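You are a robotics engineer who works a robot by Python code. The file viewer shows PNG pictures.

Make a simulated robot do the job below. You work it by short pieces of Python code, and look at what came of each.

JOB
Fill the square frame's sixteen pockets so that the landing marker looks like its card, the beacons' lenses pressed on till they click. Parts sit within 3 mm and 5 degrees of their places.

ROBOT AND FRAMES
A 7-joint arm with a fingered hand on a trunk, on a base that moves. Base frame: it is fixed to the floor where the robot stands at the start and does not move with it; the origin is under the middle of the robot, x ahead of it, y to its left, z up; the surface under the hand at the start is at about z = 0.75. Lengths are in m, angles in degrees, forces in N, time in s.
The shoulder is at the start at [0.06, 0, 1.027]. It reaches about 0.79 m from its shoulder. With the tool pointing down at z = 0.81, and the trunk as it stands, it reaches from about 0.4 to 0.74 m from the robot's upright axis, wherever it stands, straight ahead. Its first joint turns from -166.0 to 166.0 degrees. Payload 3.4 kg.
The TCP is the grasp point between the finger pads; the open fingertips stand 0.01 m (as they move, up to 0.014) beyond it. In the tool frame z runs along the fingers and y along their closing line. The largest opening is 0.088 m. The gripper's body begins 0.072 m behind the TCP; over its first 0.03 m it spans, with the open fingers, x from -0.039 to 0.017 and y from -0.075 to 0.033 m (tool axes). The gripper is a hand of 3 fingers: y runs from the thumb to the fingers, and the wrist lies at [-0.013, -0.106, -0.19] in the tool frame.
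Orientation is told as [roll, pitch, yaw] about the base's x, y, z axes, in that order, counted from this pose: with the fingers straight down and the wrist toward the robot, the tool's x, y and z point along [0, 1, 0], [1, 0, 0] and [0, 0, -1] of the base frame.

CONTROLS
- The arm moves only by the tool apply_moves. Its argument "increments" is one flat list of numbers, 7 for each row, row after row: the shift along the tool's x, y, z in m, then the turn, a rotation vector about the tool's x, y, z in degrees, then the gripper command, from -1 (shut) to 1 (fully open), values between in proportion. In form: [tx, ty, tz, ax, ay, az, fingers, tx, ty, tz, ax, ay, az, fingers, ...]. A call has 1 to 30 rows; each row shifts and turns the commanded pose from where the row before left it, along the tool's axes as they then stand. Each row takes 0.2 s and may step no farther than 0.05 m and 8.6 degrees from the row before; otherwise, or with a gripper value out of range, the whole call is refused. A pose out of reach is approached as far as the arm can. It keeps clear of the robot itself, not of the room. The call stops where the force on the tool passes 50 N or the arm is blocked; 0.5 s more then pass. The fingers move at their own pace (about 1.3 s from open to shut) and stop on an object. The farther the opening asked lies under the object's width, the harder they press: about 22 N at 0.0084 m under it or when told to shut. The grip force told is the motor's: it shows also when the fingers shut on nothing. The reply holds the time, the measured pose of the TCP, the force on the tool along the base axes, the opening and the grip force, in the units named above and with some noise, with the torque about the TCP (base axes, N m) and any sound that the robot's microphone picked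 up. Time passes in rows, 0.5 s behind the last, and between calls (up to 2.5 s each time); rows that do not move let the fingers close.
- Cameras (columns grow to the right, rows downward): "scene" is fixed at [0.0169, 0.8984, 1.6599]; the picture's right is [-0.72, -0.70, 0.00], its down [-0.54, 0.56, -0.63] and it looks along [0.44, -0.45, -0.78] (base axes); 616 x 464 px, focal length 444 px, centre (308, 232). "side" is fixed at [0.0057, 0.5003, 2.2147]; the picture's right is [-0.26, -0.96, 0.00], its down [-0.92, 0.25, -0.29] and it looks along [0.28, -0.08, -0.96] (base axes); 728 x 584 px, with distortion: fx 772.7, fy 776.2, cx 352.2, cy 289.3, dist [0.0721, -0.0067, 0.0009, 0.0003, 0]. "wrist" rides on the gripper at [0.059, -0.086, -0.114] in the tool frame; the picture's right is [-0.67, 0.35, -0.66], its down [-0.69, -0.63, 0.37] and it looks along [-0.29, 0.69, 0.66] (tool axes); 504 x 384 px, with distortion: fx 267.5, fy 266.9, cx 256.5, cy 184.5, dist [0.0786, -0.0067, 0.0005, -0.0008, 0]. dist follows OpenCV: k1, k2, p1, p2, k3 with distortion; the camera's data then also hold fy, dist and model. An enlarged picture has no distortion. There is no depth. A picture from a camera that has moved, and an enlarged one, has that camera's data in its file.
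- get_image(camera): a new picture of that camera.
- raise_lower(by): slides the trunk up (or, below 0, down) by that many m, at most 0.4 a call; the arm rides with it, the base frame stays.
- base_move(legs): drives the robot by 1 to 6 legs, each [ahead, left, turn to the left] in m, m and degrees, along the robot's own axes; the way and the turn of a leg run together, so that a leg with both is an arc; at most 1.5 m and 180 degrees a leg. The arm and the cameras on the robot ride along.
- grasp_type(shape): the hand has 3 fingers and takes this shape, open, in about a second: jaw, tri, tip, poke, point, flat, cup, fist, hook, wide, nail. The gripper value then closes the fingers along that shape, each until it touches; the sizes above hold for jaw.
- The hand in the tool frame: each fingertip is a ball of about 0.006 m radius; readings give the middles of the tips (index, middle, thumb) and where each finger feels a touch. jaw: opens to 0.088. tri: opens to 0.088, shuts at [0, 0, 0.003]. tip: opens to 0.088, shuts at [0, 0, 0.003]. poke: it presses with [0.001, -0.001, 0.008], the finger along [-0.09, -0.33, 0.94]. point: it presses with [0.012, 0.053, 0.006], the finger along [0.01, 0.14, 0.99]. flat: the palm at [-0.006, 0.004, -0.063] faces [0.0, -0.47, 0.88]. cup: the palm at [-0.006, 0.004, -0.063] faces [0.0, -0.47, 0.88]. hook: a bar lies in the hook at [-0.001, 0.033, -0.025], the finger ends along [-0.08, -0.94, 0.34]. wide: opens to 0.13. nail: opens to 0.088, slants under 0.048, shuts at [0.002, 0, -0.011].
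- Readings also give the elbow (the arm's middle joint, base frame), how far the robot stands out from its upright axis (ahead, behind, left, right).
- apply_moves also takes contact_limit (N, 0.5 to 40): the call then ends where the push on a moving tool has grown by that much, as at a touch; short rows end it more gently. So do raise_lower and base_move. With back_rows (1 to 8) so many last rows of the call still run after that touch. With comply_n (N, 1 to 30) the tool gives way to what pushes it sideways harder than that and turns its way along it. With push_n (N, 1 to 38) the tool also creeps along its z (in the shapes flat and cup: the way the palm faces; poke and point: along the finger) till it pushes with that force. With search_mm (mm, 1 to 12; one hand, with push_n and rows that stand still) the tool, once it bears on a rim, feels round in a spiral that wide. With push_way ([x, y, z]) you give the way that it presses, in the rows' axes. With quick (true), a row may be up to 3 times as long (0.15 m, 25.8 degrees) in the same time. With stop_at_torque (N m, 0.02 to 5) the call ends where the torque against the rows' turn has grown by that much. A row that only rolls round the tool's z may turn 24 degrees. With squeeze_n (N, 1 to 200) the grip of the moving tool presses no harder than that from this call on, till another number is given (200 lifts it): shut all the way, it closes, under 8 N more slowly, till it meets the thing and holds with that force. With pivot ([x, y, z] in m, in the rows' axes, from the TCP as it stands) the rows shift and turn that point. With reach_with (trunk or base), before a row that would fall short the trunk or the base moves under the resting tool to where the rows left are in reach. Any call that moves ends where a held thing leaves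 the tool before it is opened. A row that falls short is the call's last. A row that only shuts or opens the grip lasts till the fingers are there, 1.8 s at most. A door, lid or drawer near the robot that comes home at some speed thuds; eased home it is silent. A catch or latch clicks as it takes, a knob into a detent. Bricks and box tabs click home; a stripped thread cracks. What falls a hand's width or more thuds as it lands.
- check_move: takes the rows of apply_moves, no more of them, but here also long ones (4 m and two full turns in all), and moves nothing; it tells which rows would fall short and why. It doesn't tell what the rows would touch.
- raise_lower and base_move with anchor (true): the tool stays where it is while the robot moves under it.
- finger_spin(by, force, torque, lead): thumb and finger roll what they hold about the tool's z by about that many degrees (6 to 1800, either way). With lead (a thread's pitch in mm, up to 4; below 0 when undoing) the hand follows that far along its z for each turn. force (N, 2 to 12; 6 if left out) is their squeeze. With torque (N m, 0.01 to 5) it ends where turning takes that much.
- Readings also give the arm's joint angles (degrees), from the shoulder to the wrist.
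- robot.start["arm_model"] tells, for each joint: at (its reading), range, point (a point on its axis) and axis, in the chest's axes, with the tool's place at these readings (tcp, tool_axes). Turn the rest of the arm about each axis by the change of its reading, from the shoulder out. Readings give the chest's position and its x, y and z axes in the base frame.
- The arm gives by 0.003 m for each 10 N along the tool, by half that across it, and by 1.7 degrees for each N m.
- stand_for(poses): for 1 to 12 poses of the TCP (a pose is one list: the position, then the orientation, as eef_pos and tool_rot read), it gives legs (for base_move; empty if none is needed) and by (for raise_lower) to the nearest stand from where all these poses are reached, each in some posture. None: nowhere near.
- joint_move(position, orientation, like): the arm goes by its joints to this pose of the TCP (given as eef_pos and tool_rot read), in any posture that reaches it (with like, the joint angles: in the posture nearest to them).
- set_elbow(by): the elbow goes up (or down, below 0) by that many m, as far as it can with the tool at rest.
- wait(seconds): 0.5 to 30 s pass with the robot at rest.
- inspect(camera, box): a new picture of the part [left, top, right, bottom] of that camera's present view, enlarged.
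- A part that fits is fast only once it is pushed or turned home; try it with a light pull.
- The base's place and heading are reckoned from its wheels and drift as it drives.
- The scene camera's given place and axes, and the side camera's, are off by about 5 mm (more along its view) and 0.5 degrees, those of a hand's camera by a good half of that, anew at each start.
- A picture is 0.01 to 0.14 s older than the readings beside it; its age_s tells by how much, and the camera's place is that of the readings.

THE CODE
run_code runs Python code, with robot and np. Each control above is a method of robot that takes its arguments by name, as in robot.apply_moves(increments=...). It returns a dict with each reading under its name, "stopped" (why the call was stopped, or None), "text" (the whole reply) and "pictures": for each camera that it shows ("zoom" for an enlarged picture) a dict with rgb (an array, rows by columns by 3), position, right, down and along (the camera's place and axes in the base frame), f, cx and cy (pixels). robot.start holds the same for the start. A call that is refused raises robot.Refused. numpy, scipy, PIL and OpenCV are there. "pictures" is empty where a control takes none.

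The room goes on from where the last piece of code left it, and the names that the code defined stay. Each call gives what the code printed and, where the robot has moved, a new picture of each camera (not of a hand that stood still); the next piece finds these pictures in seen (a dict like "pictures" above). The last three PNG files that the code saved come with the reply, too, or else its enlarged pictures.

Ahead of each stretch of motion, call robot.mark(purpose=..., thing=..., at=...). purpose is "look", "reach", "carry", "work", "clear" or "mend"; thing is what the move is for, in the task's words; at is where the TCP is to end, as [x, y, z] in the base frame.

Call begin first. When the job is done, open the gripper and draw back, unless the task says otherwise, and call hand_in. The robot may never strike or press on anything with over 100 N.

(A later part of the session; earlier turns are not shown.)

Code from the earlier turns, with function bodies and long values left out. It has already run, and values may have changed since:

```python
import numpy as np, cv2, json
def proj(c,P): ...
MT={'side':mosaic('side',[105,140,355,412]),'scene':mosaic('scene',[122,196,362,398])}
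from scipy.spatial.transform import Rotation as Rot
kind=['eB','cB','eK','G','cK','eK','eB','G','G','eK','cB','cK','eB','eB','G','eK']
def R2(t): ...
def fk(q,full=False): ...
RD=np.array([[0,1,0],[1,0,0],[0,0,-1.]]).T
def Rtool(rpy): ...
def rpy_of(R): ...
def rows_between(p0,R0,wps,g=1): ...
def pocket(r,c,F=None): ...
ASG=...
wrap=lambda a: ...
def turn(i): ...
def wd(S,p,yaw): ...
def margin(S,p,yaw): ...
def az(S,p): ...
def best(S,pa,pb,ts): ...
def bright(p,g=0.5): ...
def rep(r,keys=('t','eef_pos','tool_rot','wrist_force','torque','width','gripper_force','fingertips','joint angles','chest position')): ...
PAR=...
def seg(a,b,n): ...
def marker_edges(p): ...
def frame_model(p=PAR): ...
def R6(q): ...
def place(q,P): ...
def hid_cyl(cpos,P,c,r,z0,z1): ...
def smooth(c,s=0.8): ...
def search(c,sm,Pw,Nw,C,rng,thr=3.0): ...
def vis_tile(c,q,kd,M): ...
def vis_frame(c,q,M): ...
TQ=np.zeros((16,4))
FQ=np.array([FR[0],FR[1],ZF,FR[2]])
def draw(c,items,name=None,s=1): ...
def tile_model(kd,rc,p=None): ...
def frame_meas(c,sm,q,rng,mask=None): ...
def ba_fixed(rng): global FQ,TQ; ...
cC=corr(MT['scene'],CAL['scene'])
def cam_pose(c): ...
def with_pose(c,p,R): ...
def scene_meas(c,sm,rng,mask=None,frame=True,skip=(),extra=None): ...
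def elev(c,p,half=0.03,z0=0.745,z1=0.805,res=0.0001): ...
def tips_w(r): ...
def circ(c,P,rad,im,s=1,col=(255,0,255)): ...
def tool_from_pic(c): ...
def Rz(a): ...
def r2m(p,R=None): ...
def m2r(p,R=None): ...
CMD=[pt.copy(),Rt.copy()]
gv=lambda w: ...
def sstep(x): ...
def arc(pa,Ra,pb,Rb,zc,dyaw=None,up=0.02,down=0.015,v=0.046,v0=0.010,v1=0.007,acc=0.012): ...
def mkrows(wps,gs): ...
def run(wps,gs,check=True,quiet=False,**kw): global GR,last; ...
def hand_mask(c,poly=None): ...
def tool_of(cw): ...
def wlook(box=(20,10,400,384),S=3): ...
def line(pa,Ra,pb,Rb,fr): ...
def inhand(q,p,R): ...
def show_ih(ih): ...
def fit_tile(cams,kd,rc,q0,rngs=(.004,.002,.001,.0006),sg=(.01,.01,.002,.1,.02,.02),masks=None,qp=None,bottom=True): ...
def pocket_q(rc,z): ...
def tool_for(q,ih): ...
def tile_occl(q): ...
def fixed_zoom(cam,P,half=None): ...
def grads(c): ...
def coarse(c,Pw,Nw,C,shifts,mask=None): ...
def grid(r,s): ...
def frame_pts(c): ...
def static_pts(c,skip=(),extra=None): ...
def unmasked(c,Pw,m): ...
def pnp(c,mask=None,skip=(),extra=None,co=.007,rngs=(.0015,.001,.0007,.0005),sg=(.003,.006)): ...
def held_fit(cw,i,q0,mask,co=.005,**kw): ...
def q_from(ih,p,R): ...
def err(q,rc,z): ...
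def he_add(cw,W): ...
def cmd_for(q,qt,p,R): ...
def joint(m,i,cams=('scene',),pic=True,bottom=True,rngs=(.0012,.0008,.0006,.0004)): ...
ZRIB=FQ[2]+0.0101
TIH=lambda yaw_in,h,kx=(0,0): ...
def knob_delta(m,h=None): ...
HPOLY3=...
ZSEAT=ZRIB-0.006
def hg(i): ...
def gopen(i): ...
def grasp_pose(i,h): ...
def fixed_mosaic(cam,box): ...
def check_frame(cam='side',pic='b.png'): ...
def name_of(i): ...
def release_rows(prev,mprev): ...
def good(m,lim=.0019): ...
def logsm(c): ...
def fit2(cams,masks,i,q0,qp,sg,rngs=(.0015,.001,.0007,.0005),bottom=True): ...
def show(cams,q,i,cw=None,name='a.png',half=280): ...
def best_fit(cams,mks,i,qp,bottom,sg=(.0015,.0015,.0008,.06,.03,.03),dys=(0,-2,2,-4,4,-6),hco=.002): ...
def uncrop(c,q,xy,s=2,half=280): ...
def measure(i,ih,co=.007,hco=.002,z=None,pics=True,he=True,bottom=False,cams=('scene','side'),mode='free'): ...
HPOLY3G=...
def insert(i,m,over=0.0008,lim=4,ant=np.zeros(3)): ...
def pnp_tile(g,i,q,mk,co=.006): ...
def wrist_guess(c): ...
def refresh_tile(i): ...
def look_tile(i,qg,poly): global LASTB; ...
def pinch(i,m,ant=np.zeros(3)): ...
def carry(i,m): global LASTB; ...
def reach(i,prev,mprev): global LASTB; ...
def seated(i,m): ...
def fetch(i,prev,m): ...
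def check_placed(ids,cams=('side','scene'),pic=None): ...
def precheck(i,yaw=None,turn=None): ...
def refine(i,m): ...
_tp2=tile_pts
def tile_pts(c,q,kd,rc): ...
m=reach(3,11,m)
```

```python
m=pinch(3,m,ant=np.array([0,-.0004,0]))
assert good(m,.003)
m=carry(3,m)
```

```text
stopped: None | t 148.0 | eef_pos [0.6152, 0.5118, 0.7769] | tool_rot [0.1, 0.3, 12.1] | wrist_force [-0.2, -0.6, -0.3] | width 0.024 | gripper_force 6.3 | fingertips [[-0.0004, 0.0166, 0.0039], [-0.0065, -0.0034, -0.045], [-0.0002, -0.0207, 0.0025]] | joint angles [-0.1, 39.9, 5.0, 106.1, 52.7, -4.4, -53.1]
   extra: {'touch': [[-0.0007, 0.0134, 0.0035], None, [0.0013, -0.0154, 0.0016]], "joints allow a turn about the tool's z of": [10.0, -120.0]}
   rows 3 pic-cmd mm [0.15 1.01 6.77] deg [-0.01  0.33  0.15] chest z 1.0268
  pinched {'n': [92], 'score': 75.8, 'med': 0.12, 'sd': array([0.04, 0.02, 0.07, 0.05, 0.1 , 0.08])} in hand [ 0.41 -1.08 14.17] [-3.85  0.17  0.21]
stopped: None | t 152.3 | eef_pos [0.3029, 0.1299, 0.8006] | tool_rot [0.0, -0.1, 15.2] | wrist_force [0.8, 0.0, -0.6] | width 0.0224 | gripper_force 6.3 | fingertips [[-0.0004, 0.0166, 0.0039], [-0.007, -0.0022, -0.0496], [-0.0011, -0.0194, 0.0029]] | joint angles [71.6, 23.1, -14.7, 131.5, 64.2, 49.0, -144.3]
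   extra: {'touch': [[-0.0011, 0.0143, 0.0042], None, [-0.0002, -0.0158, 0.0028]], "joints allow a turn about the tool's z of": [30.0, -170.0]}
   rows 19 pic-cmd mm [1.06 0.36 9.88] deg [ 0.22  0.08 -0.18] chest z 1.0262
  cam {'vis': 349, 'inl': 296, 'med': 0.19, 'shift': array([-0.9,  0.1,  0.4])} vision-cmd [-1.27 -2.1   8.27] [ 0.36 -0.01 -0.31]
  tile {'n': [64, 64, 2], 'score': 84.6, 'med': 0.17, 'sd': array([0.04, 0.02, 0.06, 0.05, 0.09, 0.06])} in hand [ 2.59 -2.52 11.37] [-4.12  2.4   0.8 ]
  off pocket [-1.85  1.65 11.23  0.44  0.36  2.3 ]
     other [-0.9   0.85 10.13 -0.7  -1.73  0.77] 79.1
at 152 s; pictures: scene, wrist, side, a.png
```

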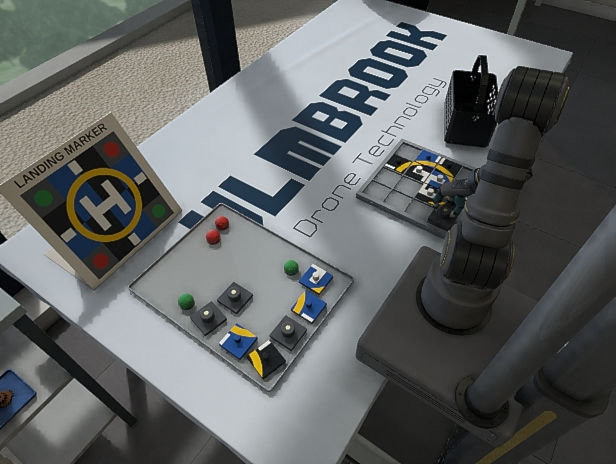

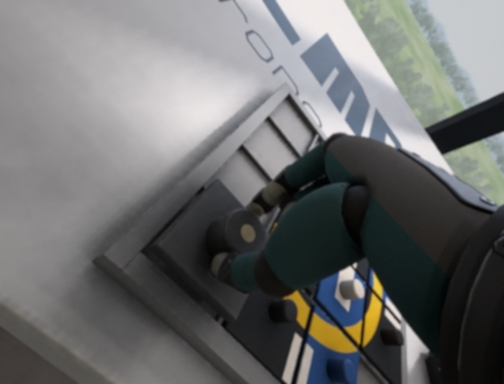

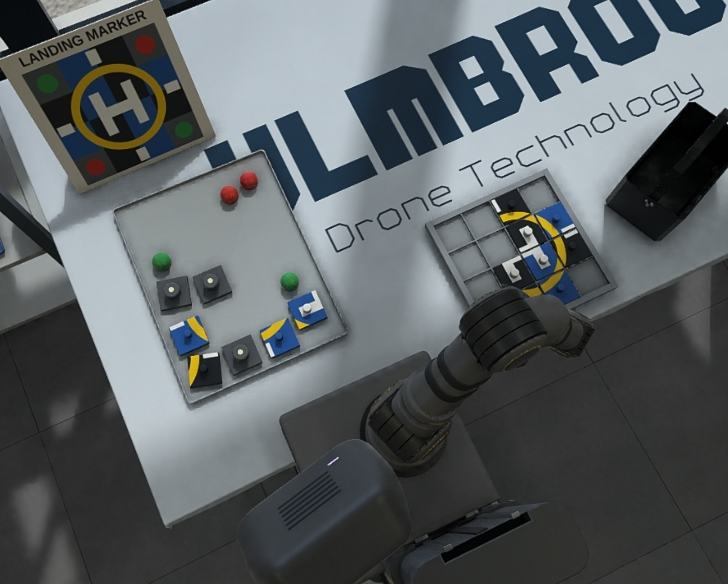

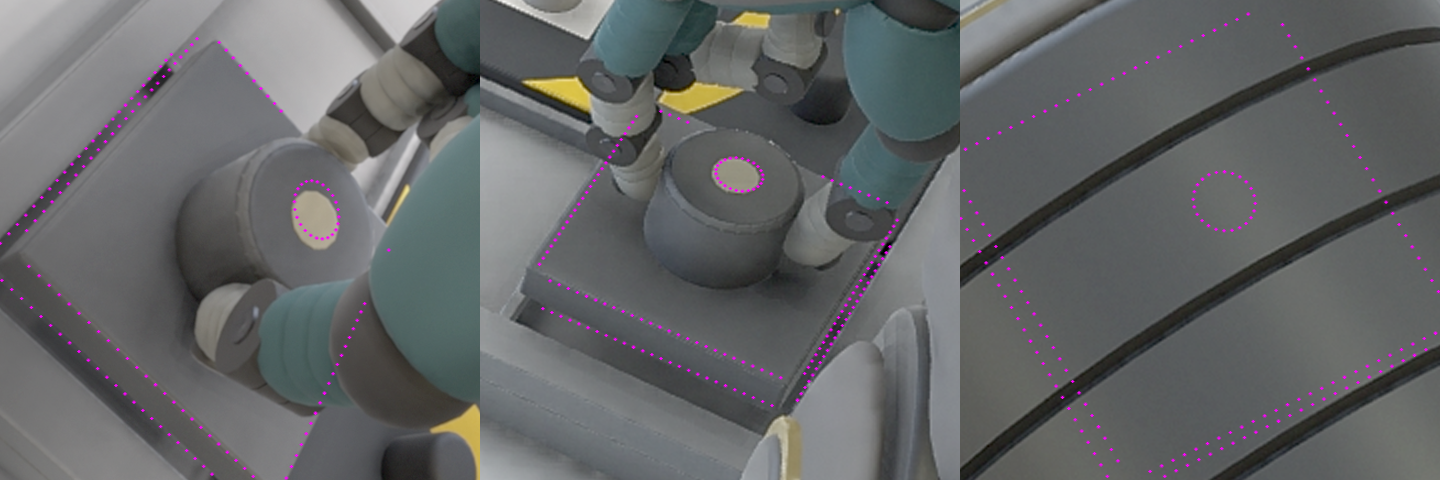

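```python
def tile_pts(c,q,kd,rc):
    P,N,C,K=_tp2(c,q,kd,rc)
    if kd=='G':
        C=C.copy(); C[K==6]=0
        cl=R6(q).T@(c['position']-np.array(q[:3])); k=K==6; P7=P[k].copy(); N7=N[k]
        d=(P7*N7).sum(1); P7+=N7*(-0.0297-d)[:,None]; P7[:,2]=-.0005; ok=((cl-P7)*N7).sum(1)<-0.25*cl[2]
        an=np.arctan2(cl[1],cl[0])+np.radians(np.linspace(-70,70,22)); u=np.c_[np.cos(an),np.sin(an),0*an]   # foot of the post
        an=np.arange(24)/24*2*np.pi+.13; v=np.c_[np.cos(an),np.sin(an),0*an]
        P=np.vstack([P,P7[ok],u*PAR['pf']+[0,0,-.0002],v*PAR['lr']+[0,0,PAR['lh']]]);N=np.vstack([N,N7[ok],-u,-v]);C=np.vstack([C,np.ones((ok.sum(),3)),-np.ones((22,3)),np.tile([160,160,130.],(24,1))]);K=np.r_[K,np.full(ok.sum(),7),np.full(22,8),np.full(24,2)]
    return P,N,C,K
PAR['pf']=.0149
# residuals of each edge class on the grey tiles in the first scene mosaic
for kk in (1,2,6,7,8):
    es=[]
    for i in (3,7,8,14):
        P,N,C,K=tile_pts(cC,TQ[i],'G',ASG[i]); k=K==kk; Pw=place(TQ[i],P[k]); u,n,sc,ok=search(cC,logsm(MT['scene']),Pw,N[k]@R6(TQ[i]).T,C[k],.001,thr=1.5)
        es.append((int(ok.sum()),round(float(np.median((((u-proj(cC,Pw))*n).sum(1)/sc)[ok]))*1000,2)))
    print(kk,es)
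cw=m['cw']; zs=[fixed_zoom('scene',m['q'][:3])]; mks=[hand_mask(cw,HPOLY3G),None]
qp=q_from((np.array([.0003,-.0011,.0142]),RD.T@Rz(np.radians(-4.3))),m['p'],m['R']); out=[]
for dy in (-2,-1,0,1,2):
  for tx,ty in ((0,0),(1.5,0),(-1.5,0),(0,1.5),(0,-1.5)):
    q=qp+np.r_[0,0,0,np.radians([dy,tx,ty])]; out.append(fit2([cw]+zs,mks,3,q,qp,(.001,.001,.0006,.04,.03,.03),rngs=(.0015,.001,.0007,.0005)))
out.sort(key=lambda o:-o[1]['score'])
for q,inf in out[:6]: print(err(q,ASG[3],ZRIB),inf['n'],inf['score'])
q=out[0][0]; print(show_ih(inhand(q,m['p'],m['R']))); show([cw]+zs,q,3,half=330)
```

```text
1 [(51, 0.11), (52, 0.16), (51, 0.14), (52, 0.19)]
2 [(48, -0.2), (47, -0.16), (46, -0.13), (47, -0.14)]
6 [(52, 0.16), (52, 0.04), (28, 0.15), (52, -0.02)]
7 [(47, -0.14), (51, -0.02), (21, 0.11), (51, 0.02)]
8 [(18, 0.27), (18, 0.22), (22, 0.25), (20, 0.11)]
[ 0.26 -0.56  8.56 -0.6  -1.22  0.01] [92, 136] 172.9
[ 0.29 -0.57  8.5  -0.57 -1.09  0.02] [93, 135] 172.8
[ 0.28 -0.56  8.52 -0.57 -1.11  0.03] [92, 137] 172.7
[ 0.28 -0.56  8.51 -0.62 -1.18 -0.02] [94, 130] 170.3
[ 0.29 -0.57  8.51 -0.58 -1.13  0.02] [91, 134] 169.6
[ 0.28 -0.57  8.5  -0.57 -1.09  0.03] [92, 131] 169.1
(array([-0.09, -1.07, 14.05]), array([-5.13,  0.6 , -1.31]))
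at 152 s; pictures: a.png
```

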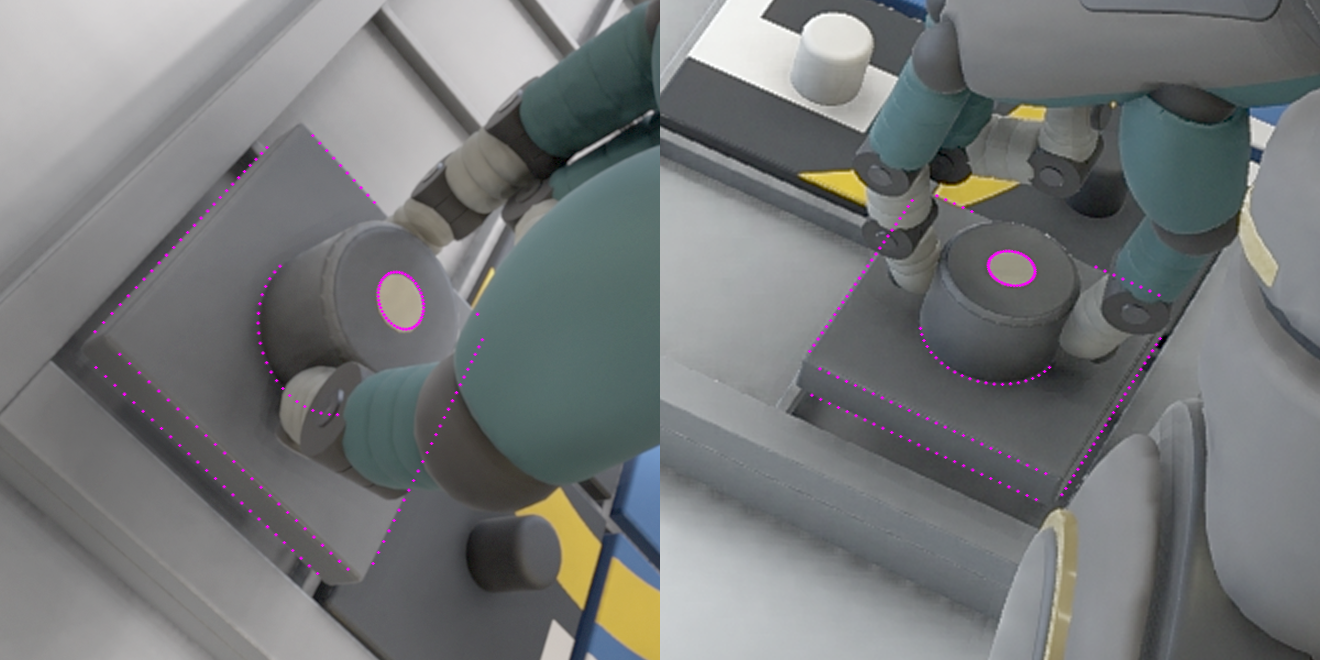

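```python
m['q']=q; m['ih']=inhand(q,m['p'],m['R']); PAR['pf']=.0147
m=insert(3,m,ant=np.array([.0002,.0002,0]))
print(precheck(13),precheck(10))
```

```text
stopped: stopped in row 5: the force on the tool changed by as much as was asked; the commanded pose now lies on the row's line, as far along as the tool got | t 154.0 | eef_pos [0.3012, 0.1302, 0.7889] | tool_rot [1.1, -0.3, 16.1] | wrist_force [-0.4, 0.8, -1.7] | width 0.024 | gripper_force 6.5 | fingertips [[-0.0004, 0.0166, 0.0039], [-0.007, -0.0022, -0.0496], [0.0002, -0.0198, 0.002]] | joint angles [72.2, 26.2, -14.2, 130.0, 64.7, 49.5, -145.7]
   extra: {'touch': [[-0.0007, 0.0139, 0.0034], None, [0.0, -0.0157, 0.0025]], "joints allow a turn about the tool's z of": [40.0, -160.0], 'stopped in row 5': "the force on the tool changed by as much as was asked; the commanded pose now lies on the row's line, as far along as the tool got"}
   rows 5 pic-cmd mm [ 0.17  0.77 12.57] deg [-0.09  0.17  0.18] chest z 1.0261
  cam {'vis': 339, 'inl': 304, 'med': 0.2, 'shift': array([ 0.3, -0.1,  0.6])} vision-cmd [-1.33 -1.94 11.5 ] [ 0.16  0.17 -0.08]
  tile {'n': [50, 95, 2], 'score': 91.6, 'med': 0.25, 'sd': array([0.05, 0.04, 0.07, 0.08, 0.1 , 0.08])} in hand [-1.33 -0.95 13.26] [-5.18  1.12 -7.12]
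  off pocket [ 0.15 -1.27  3.2   0.1  -5.94 -0.91]
     other [ 0.02 -1.16  3.27  0.53 -5.11 -0.43] 81.2
  settled by [-0.06  0.17  0.7 ] joints [ 0.6  3.1  0.5 -1.5  0.5  0.5 -1.4]
every row is in reach every row is in reach
at 154 s; pictures: scene, wrist, side, a.png
```

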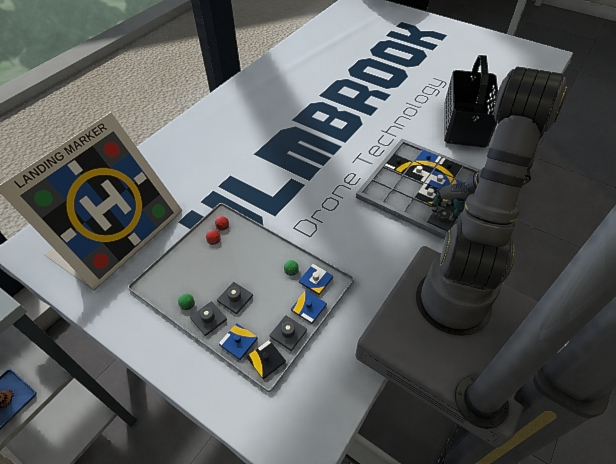

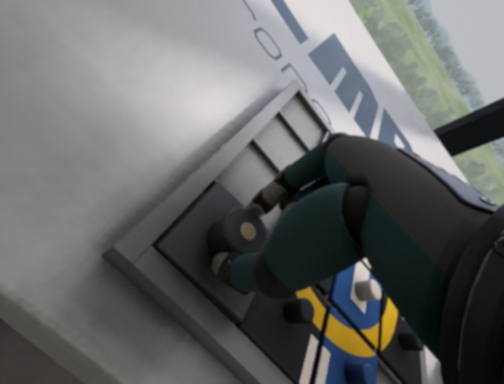

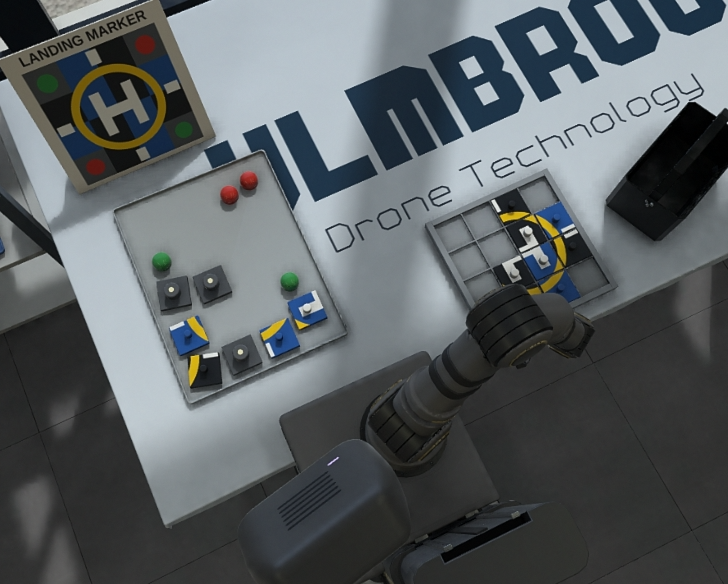

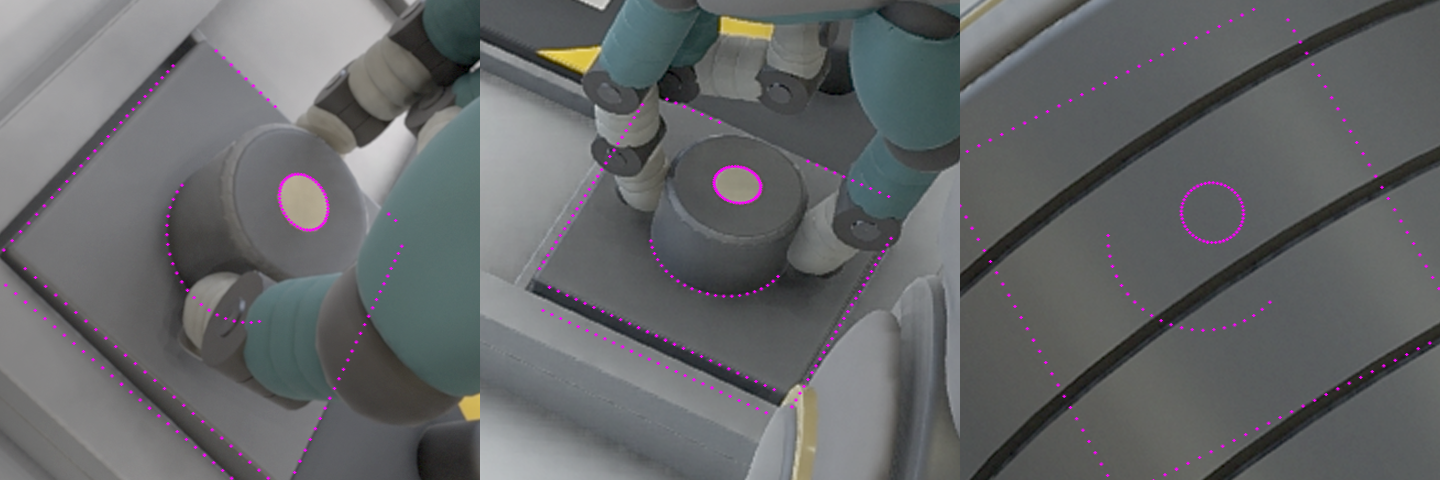

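```python
ey=np.r_[R2(FQ[3])@[0,1],0]
w=[(CMD[0]+ey*a+[0,0,z],CMD[1]) for a,z in ((.0020,.0002),(.0022,-.0002),(.0015,-.0017),(.0006,-.0034))]
robot.mark(purpose='mend',thing='beacon tile',at=(w[-1][0]+LASTB).tolist())
b0=m2r(m['p'])-CMD[0]; r=run(w,-1,contact_limit=5)
if r['stopped']: CMD[:]=[w[-1][0].copy(),w[-1][1]]
m=measure(3,(np.array([-.0001,-.001,.0135]),RD.T@Rz(np.radians(-5.2))@Rot.from_euler('x',-2.5,degrees=True).as_matrix()),z=ZSEAT,hco=.0015,cams=('scene',))
```

```text
stopped: None | t 155.9 | eef_pos [0.3033, 0.1304, 0.7862] | tool_rot [1.2, -0.2, 16.0] | wrist_force [-0.4, -0.4, 2.0] | width 0.0229 | gripper_force 5.7 | fingertips [[-0.0004, 0.0166, 0.0039], [-0.007, -0.0022, -0.0496], [0.0001, -0.0209, 0.0027]] | joint angles [72.3, 26.9, -13.8, 130.1, 65.5, 49.1, -146.5]
   extra: {'touch': [[-0.0008, 0.0126, 0.0035], None, [0.001, -0.0177, 0.0028]], "joints allow a turn about the tool's z of": [40.0, -160.0]}
   rows 4 pic-cmd mm [1.11 1.28 8.32] deg [0.   0.21 0.19] chest z 1.0263
  cam {'vis': 335, 'inl': 298, 'med': 0.21, 'shift': array([-0.1,  0.3,  1.3])} vision-cmd [-0.11 -1.67  9.24] [ 0.17  0.17 -0.08]
  tile {'n': [45, 97], 'score': 124.5, 'med': 0.11, 'sd': array([0.05, 0.04, 0.07, 0.06, 0.09, 0.07])} in hand [-0.26 -1.85 12.75] [-5.51  0.7  -2.24]
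  off pocket [ 0.1   0.36  0.59 -0.16 -1.12  0.02]
at 156 s; pictures: scene, wrist, side, a.png
```

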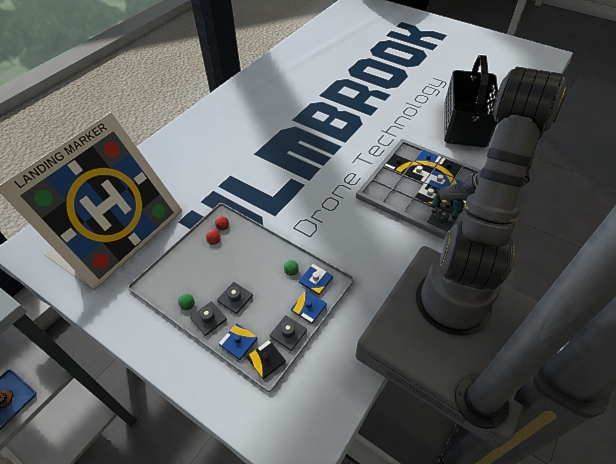

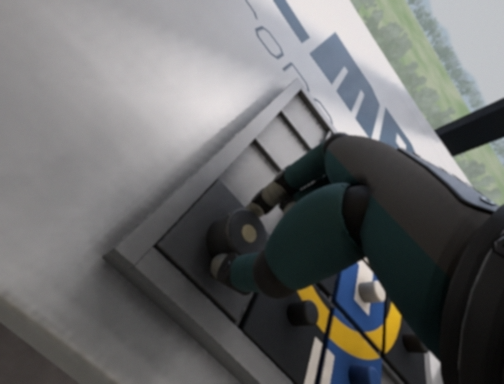

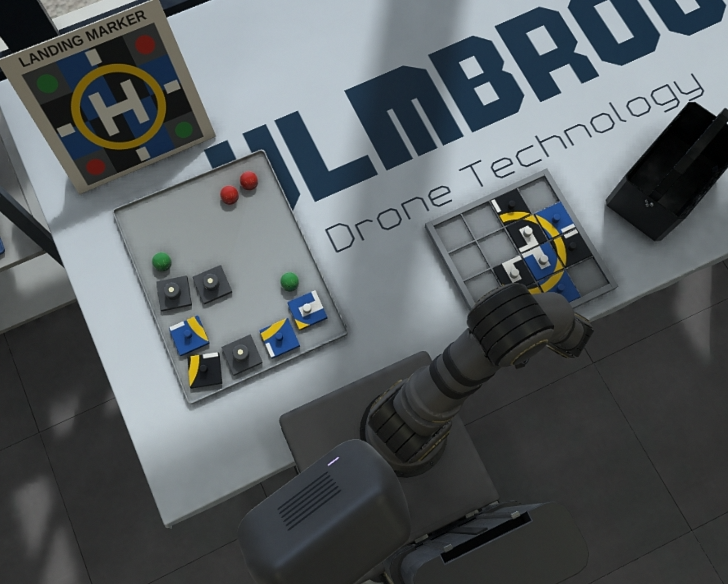

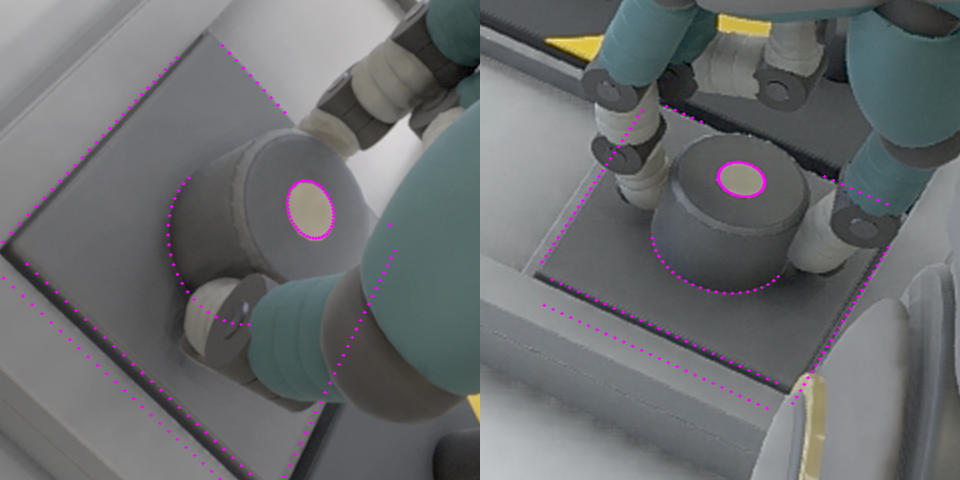

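```python
m=fetch(13,3,m)
```

```text
next tile 13 moved [-0.04  0.  ] -0.01 [133, 122] 241
stopped: None | t 161.8 | eef_pos [0.3712, 0.5522, 0.7788] | tool_rot [0.3, -0.1, 106.0] | wrist_force [0.4, -0.3, 0.2] | width 0.0318 | gripper_force 0.1 | fingertips [[0.0, 0.0224, 0.0029], [-0.0072, -0.0033, -0.0386], [0.0006, -0.0227, 0.0025]] | joint angles [20.1, 29.1, 25.2, 132.1, 49.0, 34.3, -137.7]
   extra: {"joints allow a turn about the tool's z of": [30.0, -170.0]}
   rows 19 pic-cmd mm [ 0.07  1.04 10.69] deg [-0.01  0.36  0.1 ] chest z 1.0268
  cam {'n': 114, 'inl': 114, 'med': 0.09, 'shift': array([ 1.5, -0.6, -0.3])} vision-cmd [ 0.87 -1.95  9.07] [ 0.03  0.41 -0.12]
  tile [19] 19 moved [-0.04  0.01 -0.  ] 0.03 in hand [-0.82 -1.18 15.33] [-6.32  0.14 -0.39]
  placed 3 (3, 0) [-0.39  0.09  0.42 -0.41 -0.83  1.53] [128, 48] 165
  frame moved mm/deg [-0.02 -0.  ] 0.0 531
stopped: None | t 164.3 | eef_pos [0.3732, 0.5502, 0.7746] | tool_rot [0.3, -0.1, 106.0] | wrist_force [-0.7, 0.6, 0.4] | width 0.0087 | gripper_force 6.0 | fingertips [[0.001, 0.0099, 0.0027], [-0.0071, -0.0026, -0.0458], [0.0001, -0.0123, 0.0038]] | joint angles [20.0, 29.9, 25.2, 131.8, 49.1, 33.7, -138.1]
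   extra: {'touch': [[0.0007, 0.0064, 0.0028], None, [0.0015, -0.0074, 0.0034]], "joints allow a turn about the tool's z of": [30.0, -170.0]}
   rows 3 pic-cmd mm [1.47 0.72 9.14] deg [ 0.12  0.2  -0.06] chest z 1.0268
  pinched {'n': [61], 'score': 50.1, 'med': 0.07, 'sd': array([0.04, 0.05, 0.08, 0.12, 0.17, 0.23])} in hand [-1.48  0.37 13.91] [-5.33 -0.86 -0.01]
stopped: None | t 168.4 | eef_pos [0.3629, 0.144, 0.8007] | tool_rot [0.2, 0.8, 19.1] | wrist_force [1.1, 0.5, -0.3] | width 0.0098 | gripper_force 5.9 | fingertips [[0.001, 0.0099, 0.0027], [-0.0077, -0.0023, -0.0494], [0.0003, -0.0117, 0.0022]] | joint angles [64.8, 24.7, -9.1, 127.8, 65.4, 44.4, -137.4]
   extra: {'touch': [[0.0009, 0.0083, 0.0032], None, [0.001, -0.0065, 0.0023]], "joints allow a turn about the tool's z of": [50.0, -170.0]}
   rows 18 pic-cmd mm [0.01 0.76 8.77] deg [0.14 0.06 0.18] chest z 1.0268
  cam {'vis': 357, 'inl': 275, 'med': 0.26, 'shift': array([-0.2, -0.4,  0.3])} vision-cmd [-1.6  -2.02  8.5 ] [0.41 0.03 0.08]
  tile {'n': [65, 106, 32], 'score': 151.7, 'med': 0.21, 'sd': array([0.03, 0.02, 0.04, 0.06, 0.07, 0.12])} in hand [-0.66 -0.12 12.98] [-8.56 -1.21  0.36]
  off pocket [-1.19  1.44  7.96 -0.15  0.93 -0.17]
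at 168 s; pictures: scene, wrist, side, b.png, a.png
```

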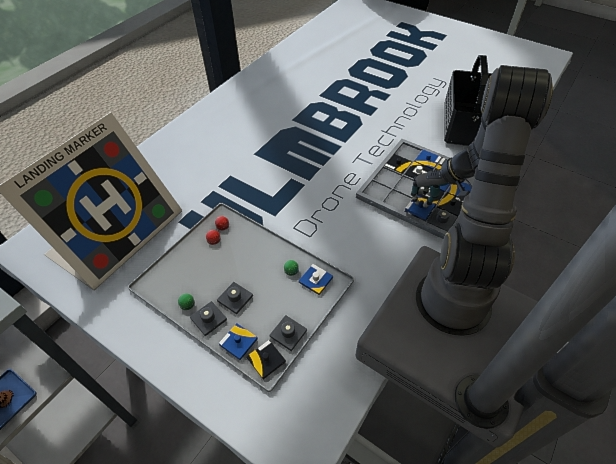

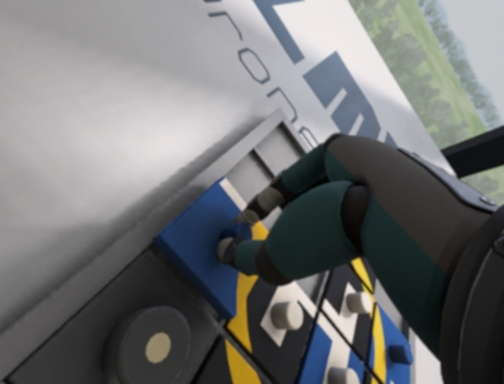

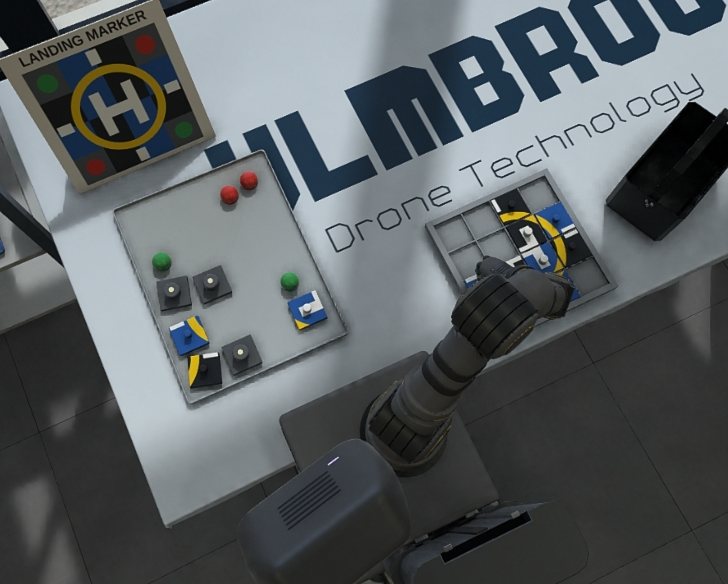

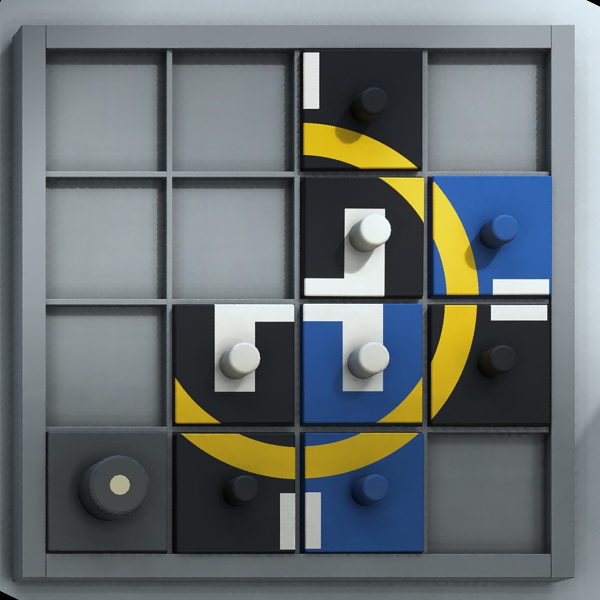

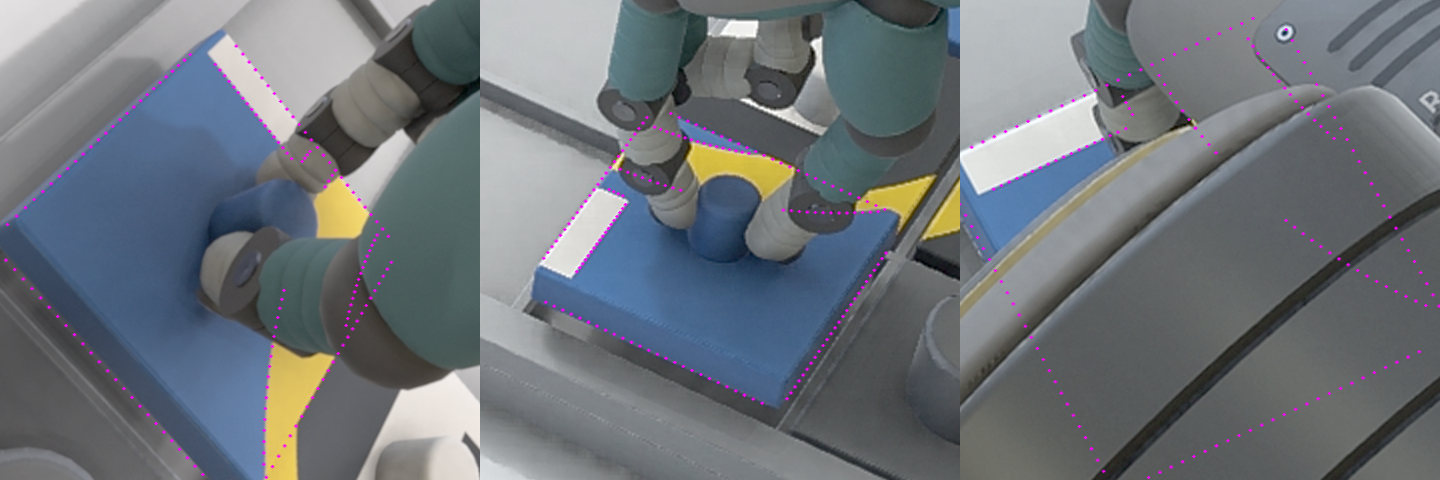

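```python
m=insert(13,m,ant=np.array([.0002,-.0001,0]))
```

```text
stopped: stopped in row 5: the force on the tool changed by as much as was asked; the commanded pose now lies on the row's line, as far along as the tool got | t 170.1 | eef_pos [0.3659, 0.1429, 0.7893] | tool_rot [-0.5, 1.5, 19.0] | wrist_force [-0.4, -0.5, -0.5] | width 0.01 | gripper_force 5.6 | fingertips [[0.001, 0.0099, 0.0027], [-0.0077, -0.0023, -0.0494], [0.0003, -0.0117, 0.0022]] | joint angles [64.9, 26.2, -8.4, 127.8, 67.4, 42.5, -139.7]
   extra: {'touch': [[0.0011, 0.0058, 0.0029], None, [0.0014, -0.0081, 0.0016]], "joints allow a turn about the tool's z of": [50.0, -170.0], 'stopped in row 5': "the force on the tool changed by as much as was asked; the commanded pose now lies on the row's line, as far along as the tool got"}
   rows 5 pic-cmd mm [ 0.87  0.72 14.76] deg [0.02 0.19 0.  ] chest z 1.0268
  cam {'vis': 357, 'inl': 289, 'med': 0.27, 'shift': array([-0.9, -0.1,  0.2])} vision-cmd [-1.02 -1.86 12.99] [ 0.22  0.21 -0.08]
  tile {'n': [34, 67, 31], 'score': 102.6, 'med': 0.15, 'sd': array([0.04, 0.09, 0.08, 0.09, 0.15, 0.15])} in hand [-1.   -0.22 12.72] [-8.03 -0.98 -1.63]
  off pocket [ 0.36 -0.13  3.96  0.41 -2.15 -0.24]
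  settled by [0.58 0.16 0.7 ] joints [ 0.1  1.5  0.7  0.   2.  -1.9 -2.3]
at 170 s; pictures: scene, wrist, side, a.png
```

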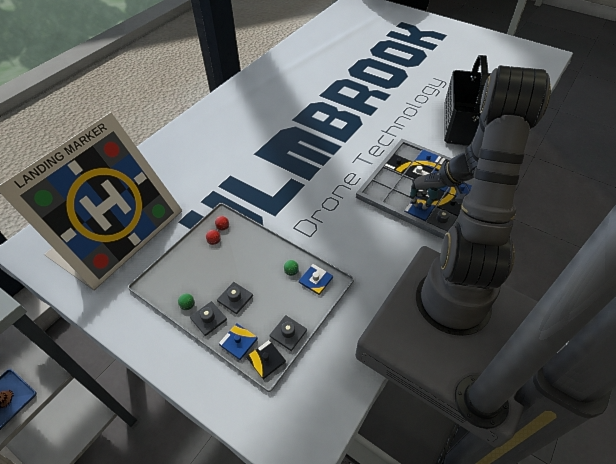

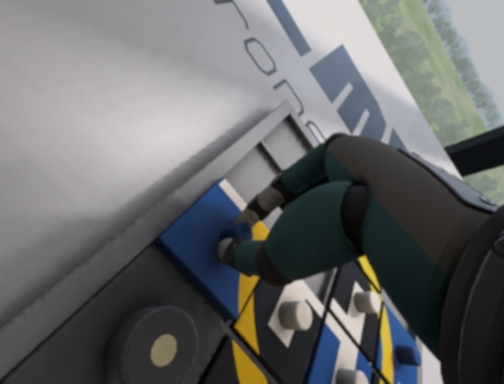

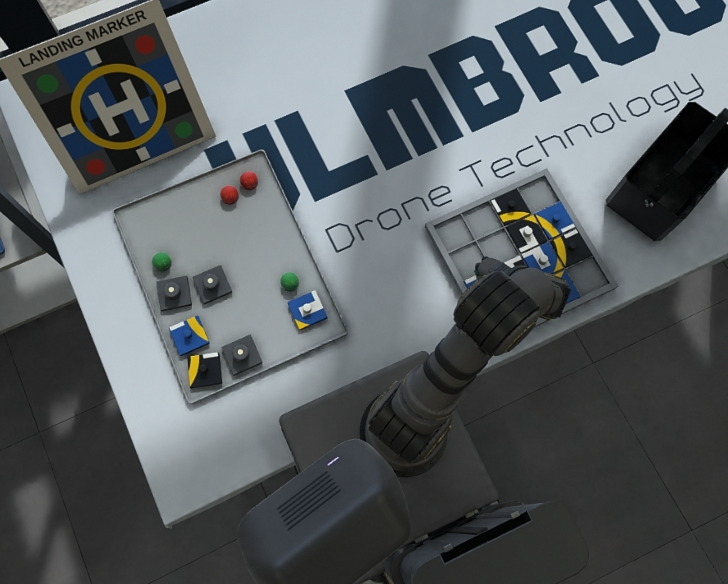

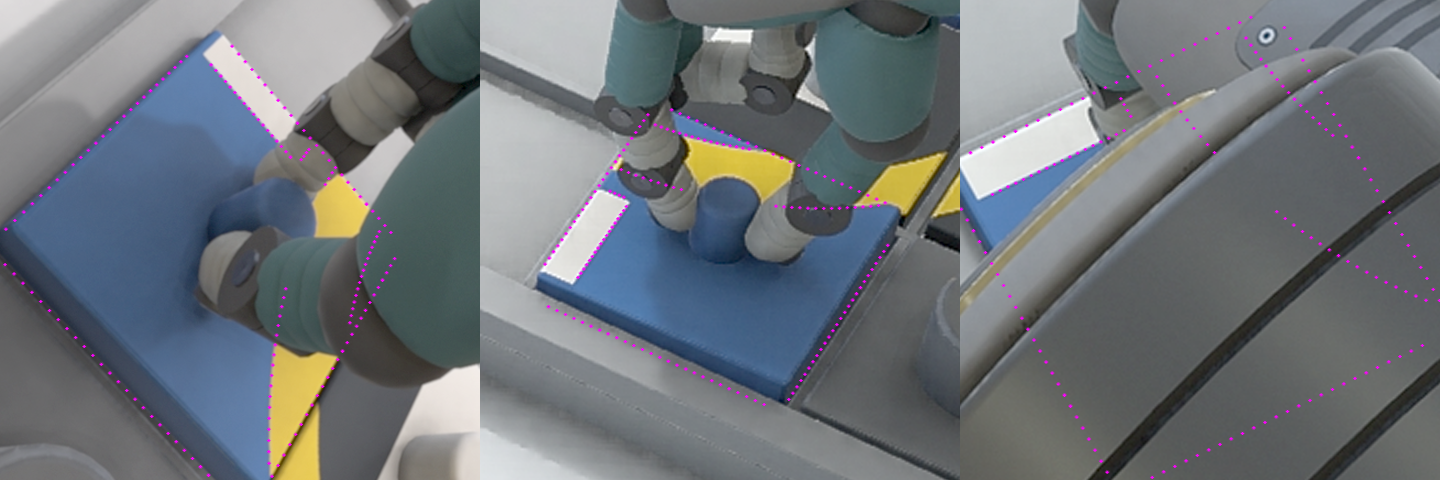

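```python
ex=np.r_[R2(FQ[3])@[1,0],0]
def nudge(i,m,steps,lim=5,dyaw=0):
    Rn=Rz(np.radians(dyaw))@CMD[1]
    w=[(CMD[0]+ex*a+ey*b+[0,0,z],Rn) for a,b,z in np.array(steps)/1000]
    b0=m2r(m['p'])-CMD[0]; robot.mark(purpose='carry',thing=name_of(i),at=(w[-1][0]+b0).tolist()); r=run(w,-1,contact_limit=lim)
    if r['stopped']: CMD[:]=[w[-1][0].copy(),w[-1][1]]
    m2=measure(i,m['ih'],z=ZSEAT,hco=.001,mode='seat')
    if r['stopped']: CMD[0][2]=max(w[-1][0][2],m2r(m2['p'])[2]-b0[2]-.0007)
    return m2
m=nudge(13,m,[(-.3,.9,0),(-.3,.9,-1.8),(-.3,.4,-4.2)],dyaw=-.3)
```

```text
stopped: None | t 171.1 | eef_pos [0.3654, 0.1422, 0.787] | tool_rot [-0.5, 1.5, 19.0] | wrist_force [0.9, -1.0, -0.1] | width 0.0101 | gripper_force 6.2 | fingertips [[0.001, 0.0099, 0.0027], [-0.0077, -0.0023, -0.0494], [0.0003, -0.0117, 0.0022]] | joint angles [65.1, 26.7, -8.3, 127.7, 67.8, 42.4, -140.4]
   extra: {'touch': [[0.001, 0.0069, 0.0029], None, [0.0017, -0.0071, 0.0016]], "joints allow a turn about the tool's z of": [60.0, -170.0]}
   rows 3 pic-cmd mm [ 0.91  1.78 12.51] deg [0.11 0.26 0.31] chest z 1.0268
  cam {'vis': 358, 'inl': 311, 'med': 0.26, 'shift': array([-1.2, -0.6,  0.5])} vision-cmd [-1.27 -2.36 11.36] [0.3  0.23 0.23]
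  tile {'n': [35, 65, 27], 'score': 103.6, 'med': 0.15, 'sd': array([0.04, 0.09, 0.08, 0.09, 0.14, 0.16])} in hand [-1.28 -0.23 12.67] [-7.99 -1.36 -0.8 ]
  off pocket [-0.19 -0.55  1.98  0.45 -1.17 -0.31]
at 171 s; pictures: scene, wrist, side, a.png
```

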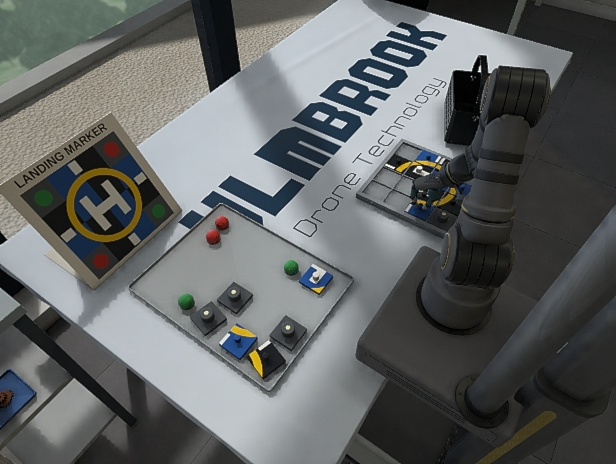

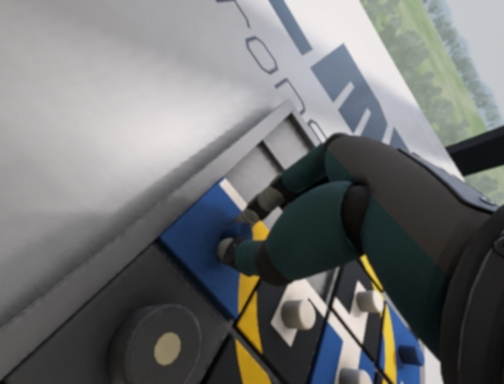

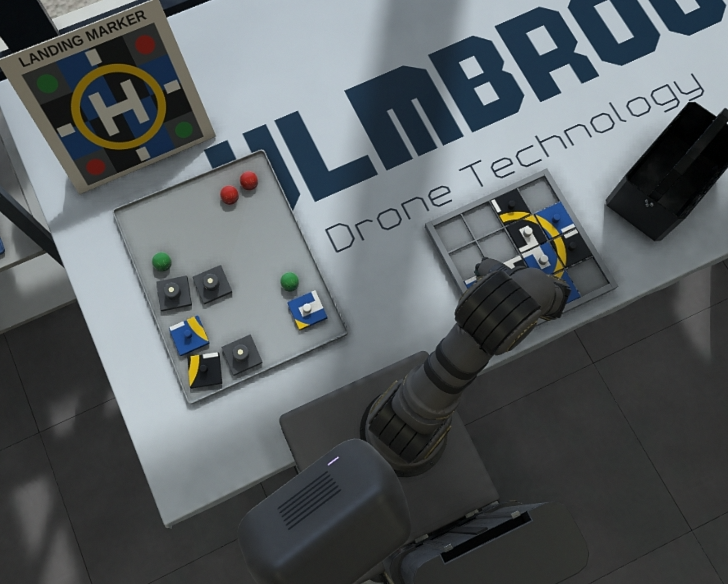

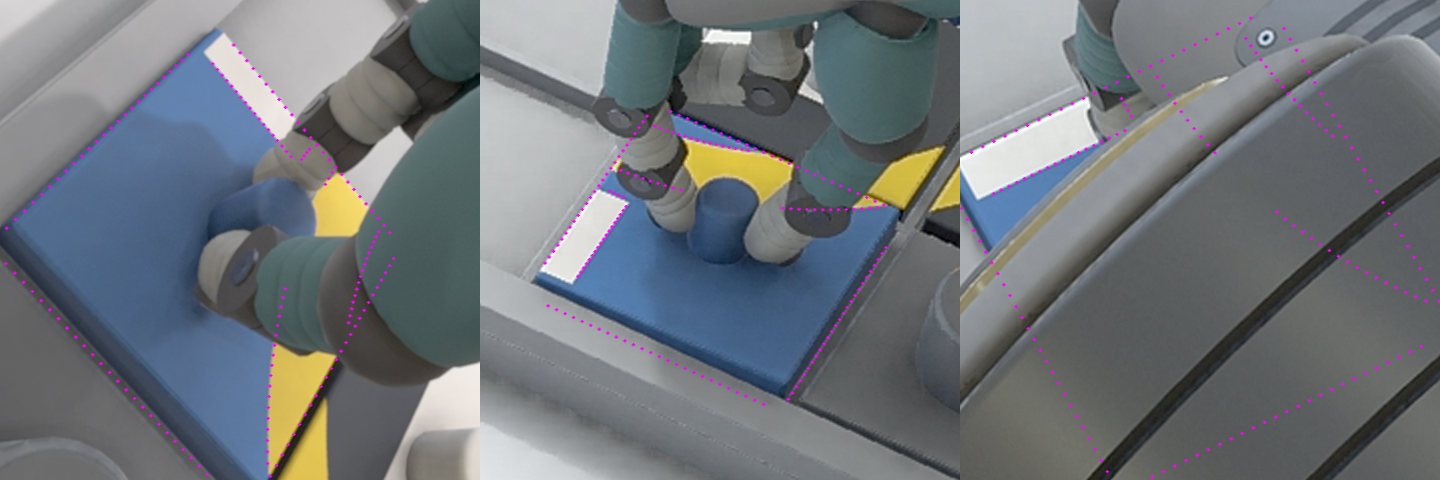

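```python
m=fetch(10,13,m)
```

```text
next tile 10 moved [0.05 0.02] -0.04 [125, 117] 228
stopped: None | t 175.9 | eef_pos [0.414, 0.4878, 0.7773] | tool_rot [-0.1, -0.1, 90.0] | wrist_force [-0.1, 0.3, 0.8] | width 0.0306 | gripper_force 0.0 | fingertips [[0.0006, 0.0219, 0.0032], [-0.0073, -0.0032, -0.0401], [0.0001, -0.0223, 0.0032]] | joint angles [29.0, 28.8, 19.8, 131.3, 54.0, 35.0, -140.2]
   extra: {"joints allow a turn about the tool's z of": [30.0, -170.0]}
   rows 17 pic-cmd mm [ 0.74  1.34 10.14] deg [ 0.07 -0.09  0.07] chest z 1.0268
  cam {'n': 147, 'inl': 141, 'med': 0.17, 'shift': array([ 0.8, -1. ,  1.7])} vision-cmd [ 0.91 -2.85 10.8 ] [-0.04 -0.01 -0.26]
  tile [55] 55 moved [0.01 0.01 0.  ] -0.06 in hand [ 0.57 -0.7  14.93] [ 9.3  -0.04  0.02]
  placed 13 (2, 0) [-0.31  0.65  0.5  -0.14 -0.11  0.57] [111, 107] 213
  frame moved mm/deg [-0.02 -0.01] 0.0 485
stopped: None | t 177.8 | eef_pos [0.4139, 0.4875, 0.7751] | tool_rot [-0.1, -0.1, 90.0] | wrist_force [0.1, -0.1, 0.3] | width 0.0113 | gripper_force 6.2 | fingertips [[0.0005, 0.0111, 0.0027], [-0.0071, -0.0028, -0.0442], [0.0006, -0.012, 0.0025]] | joint angles [29.0, 29.1, 20.1, 131.5, 54.5, 34.5, -140.7]
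   extra: {'touch': [[0.0004, 0.0068, 0.004], None, [-0.0006, -0.0076, 0.0032]], "joints allow a turn about the tool's z of": [30.0, -170.0]}
   rows 3 pic-cmd mm [ 1.08  1.45 11.39] deg [ 0.17 -0.24 -0.11] chest z 1.0268
  pinched {'n': [116], 'score': 92.7, 'med': 0.15, 'sd': array([0.03, 0.04, 0.07, 0.06, 0.11, 0.09])} in hand [ 0.06  0.6  12.09] [ 8.82  0.37 -0.74]
stopped: None | t 182.5 | eef_pos [0.4368, 0.0917, 0.7979] | tool_rot [0.7, -0.3, 4.6] | wrist_force [0.1, -0.1, -0.3] | width 0.0097 | gripper_force 5.9 | fingertips [[0.0002, 0.0104, 0.0043], [-0.0069, -0.0017, -0.049], [0.0001, -0.0122, 0.0029]] | joint angles [62.0, 32.9, -5.6, 113.9, 72.1, 37.4, -122.0]
   extra: {'touch': [[-0.0004, 0.0076, 0.0043], None, [0.0001, -0.0081, 0.0027]], "joints allow a turn about the tool's z of": [360.0, -160.0]}
   rows 18 pic-cmd mm [-0.55  1.06 10.98] deg [ 0.01  0.09 -0.21] chest z 1.0268
  cam {'vis': 426, 'inl': 401, 'med': 0.18, 'shift': array([-0.8, -0.4, -0.1])} vision-cmd [-2.85 -2.15  9.58] [ 0.22  0.02 -0.27]
  tile {'n': [122, 113, 76], 'score': 229.4, 'med': 0.2, 'sd': array([0.02, 0.01, 0.04, 0.05, 0.06, 0.08])} in hand [ 0.19 -0.1  11.79] [ 6.68  2.13 -1.11]
  off pocket [-2.47  1.61  6.69  0.58 -0.3   1.7 ]
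at 183 s; pictures: scene, wrist, side, b.png, a.png
```

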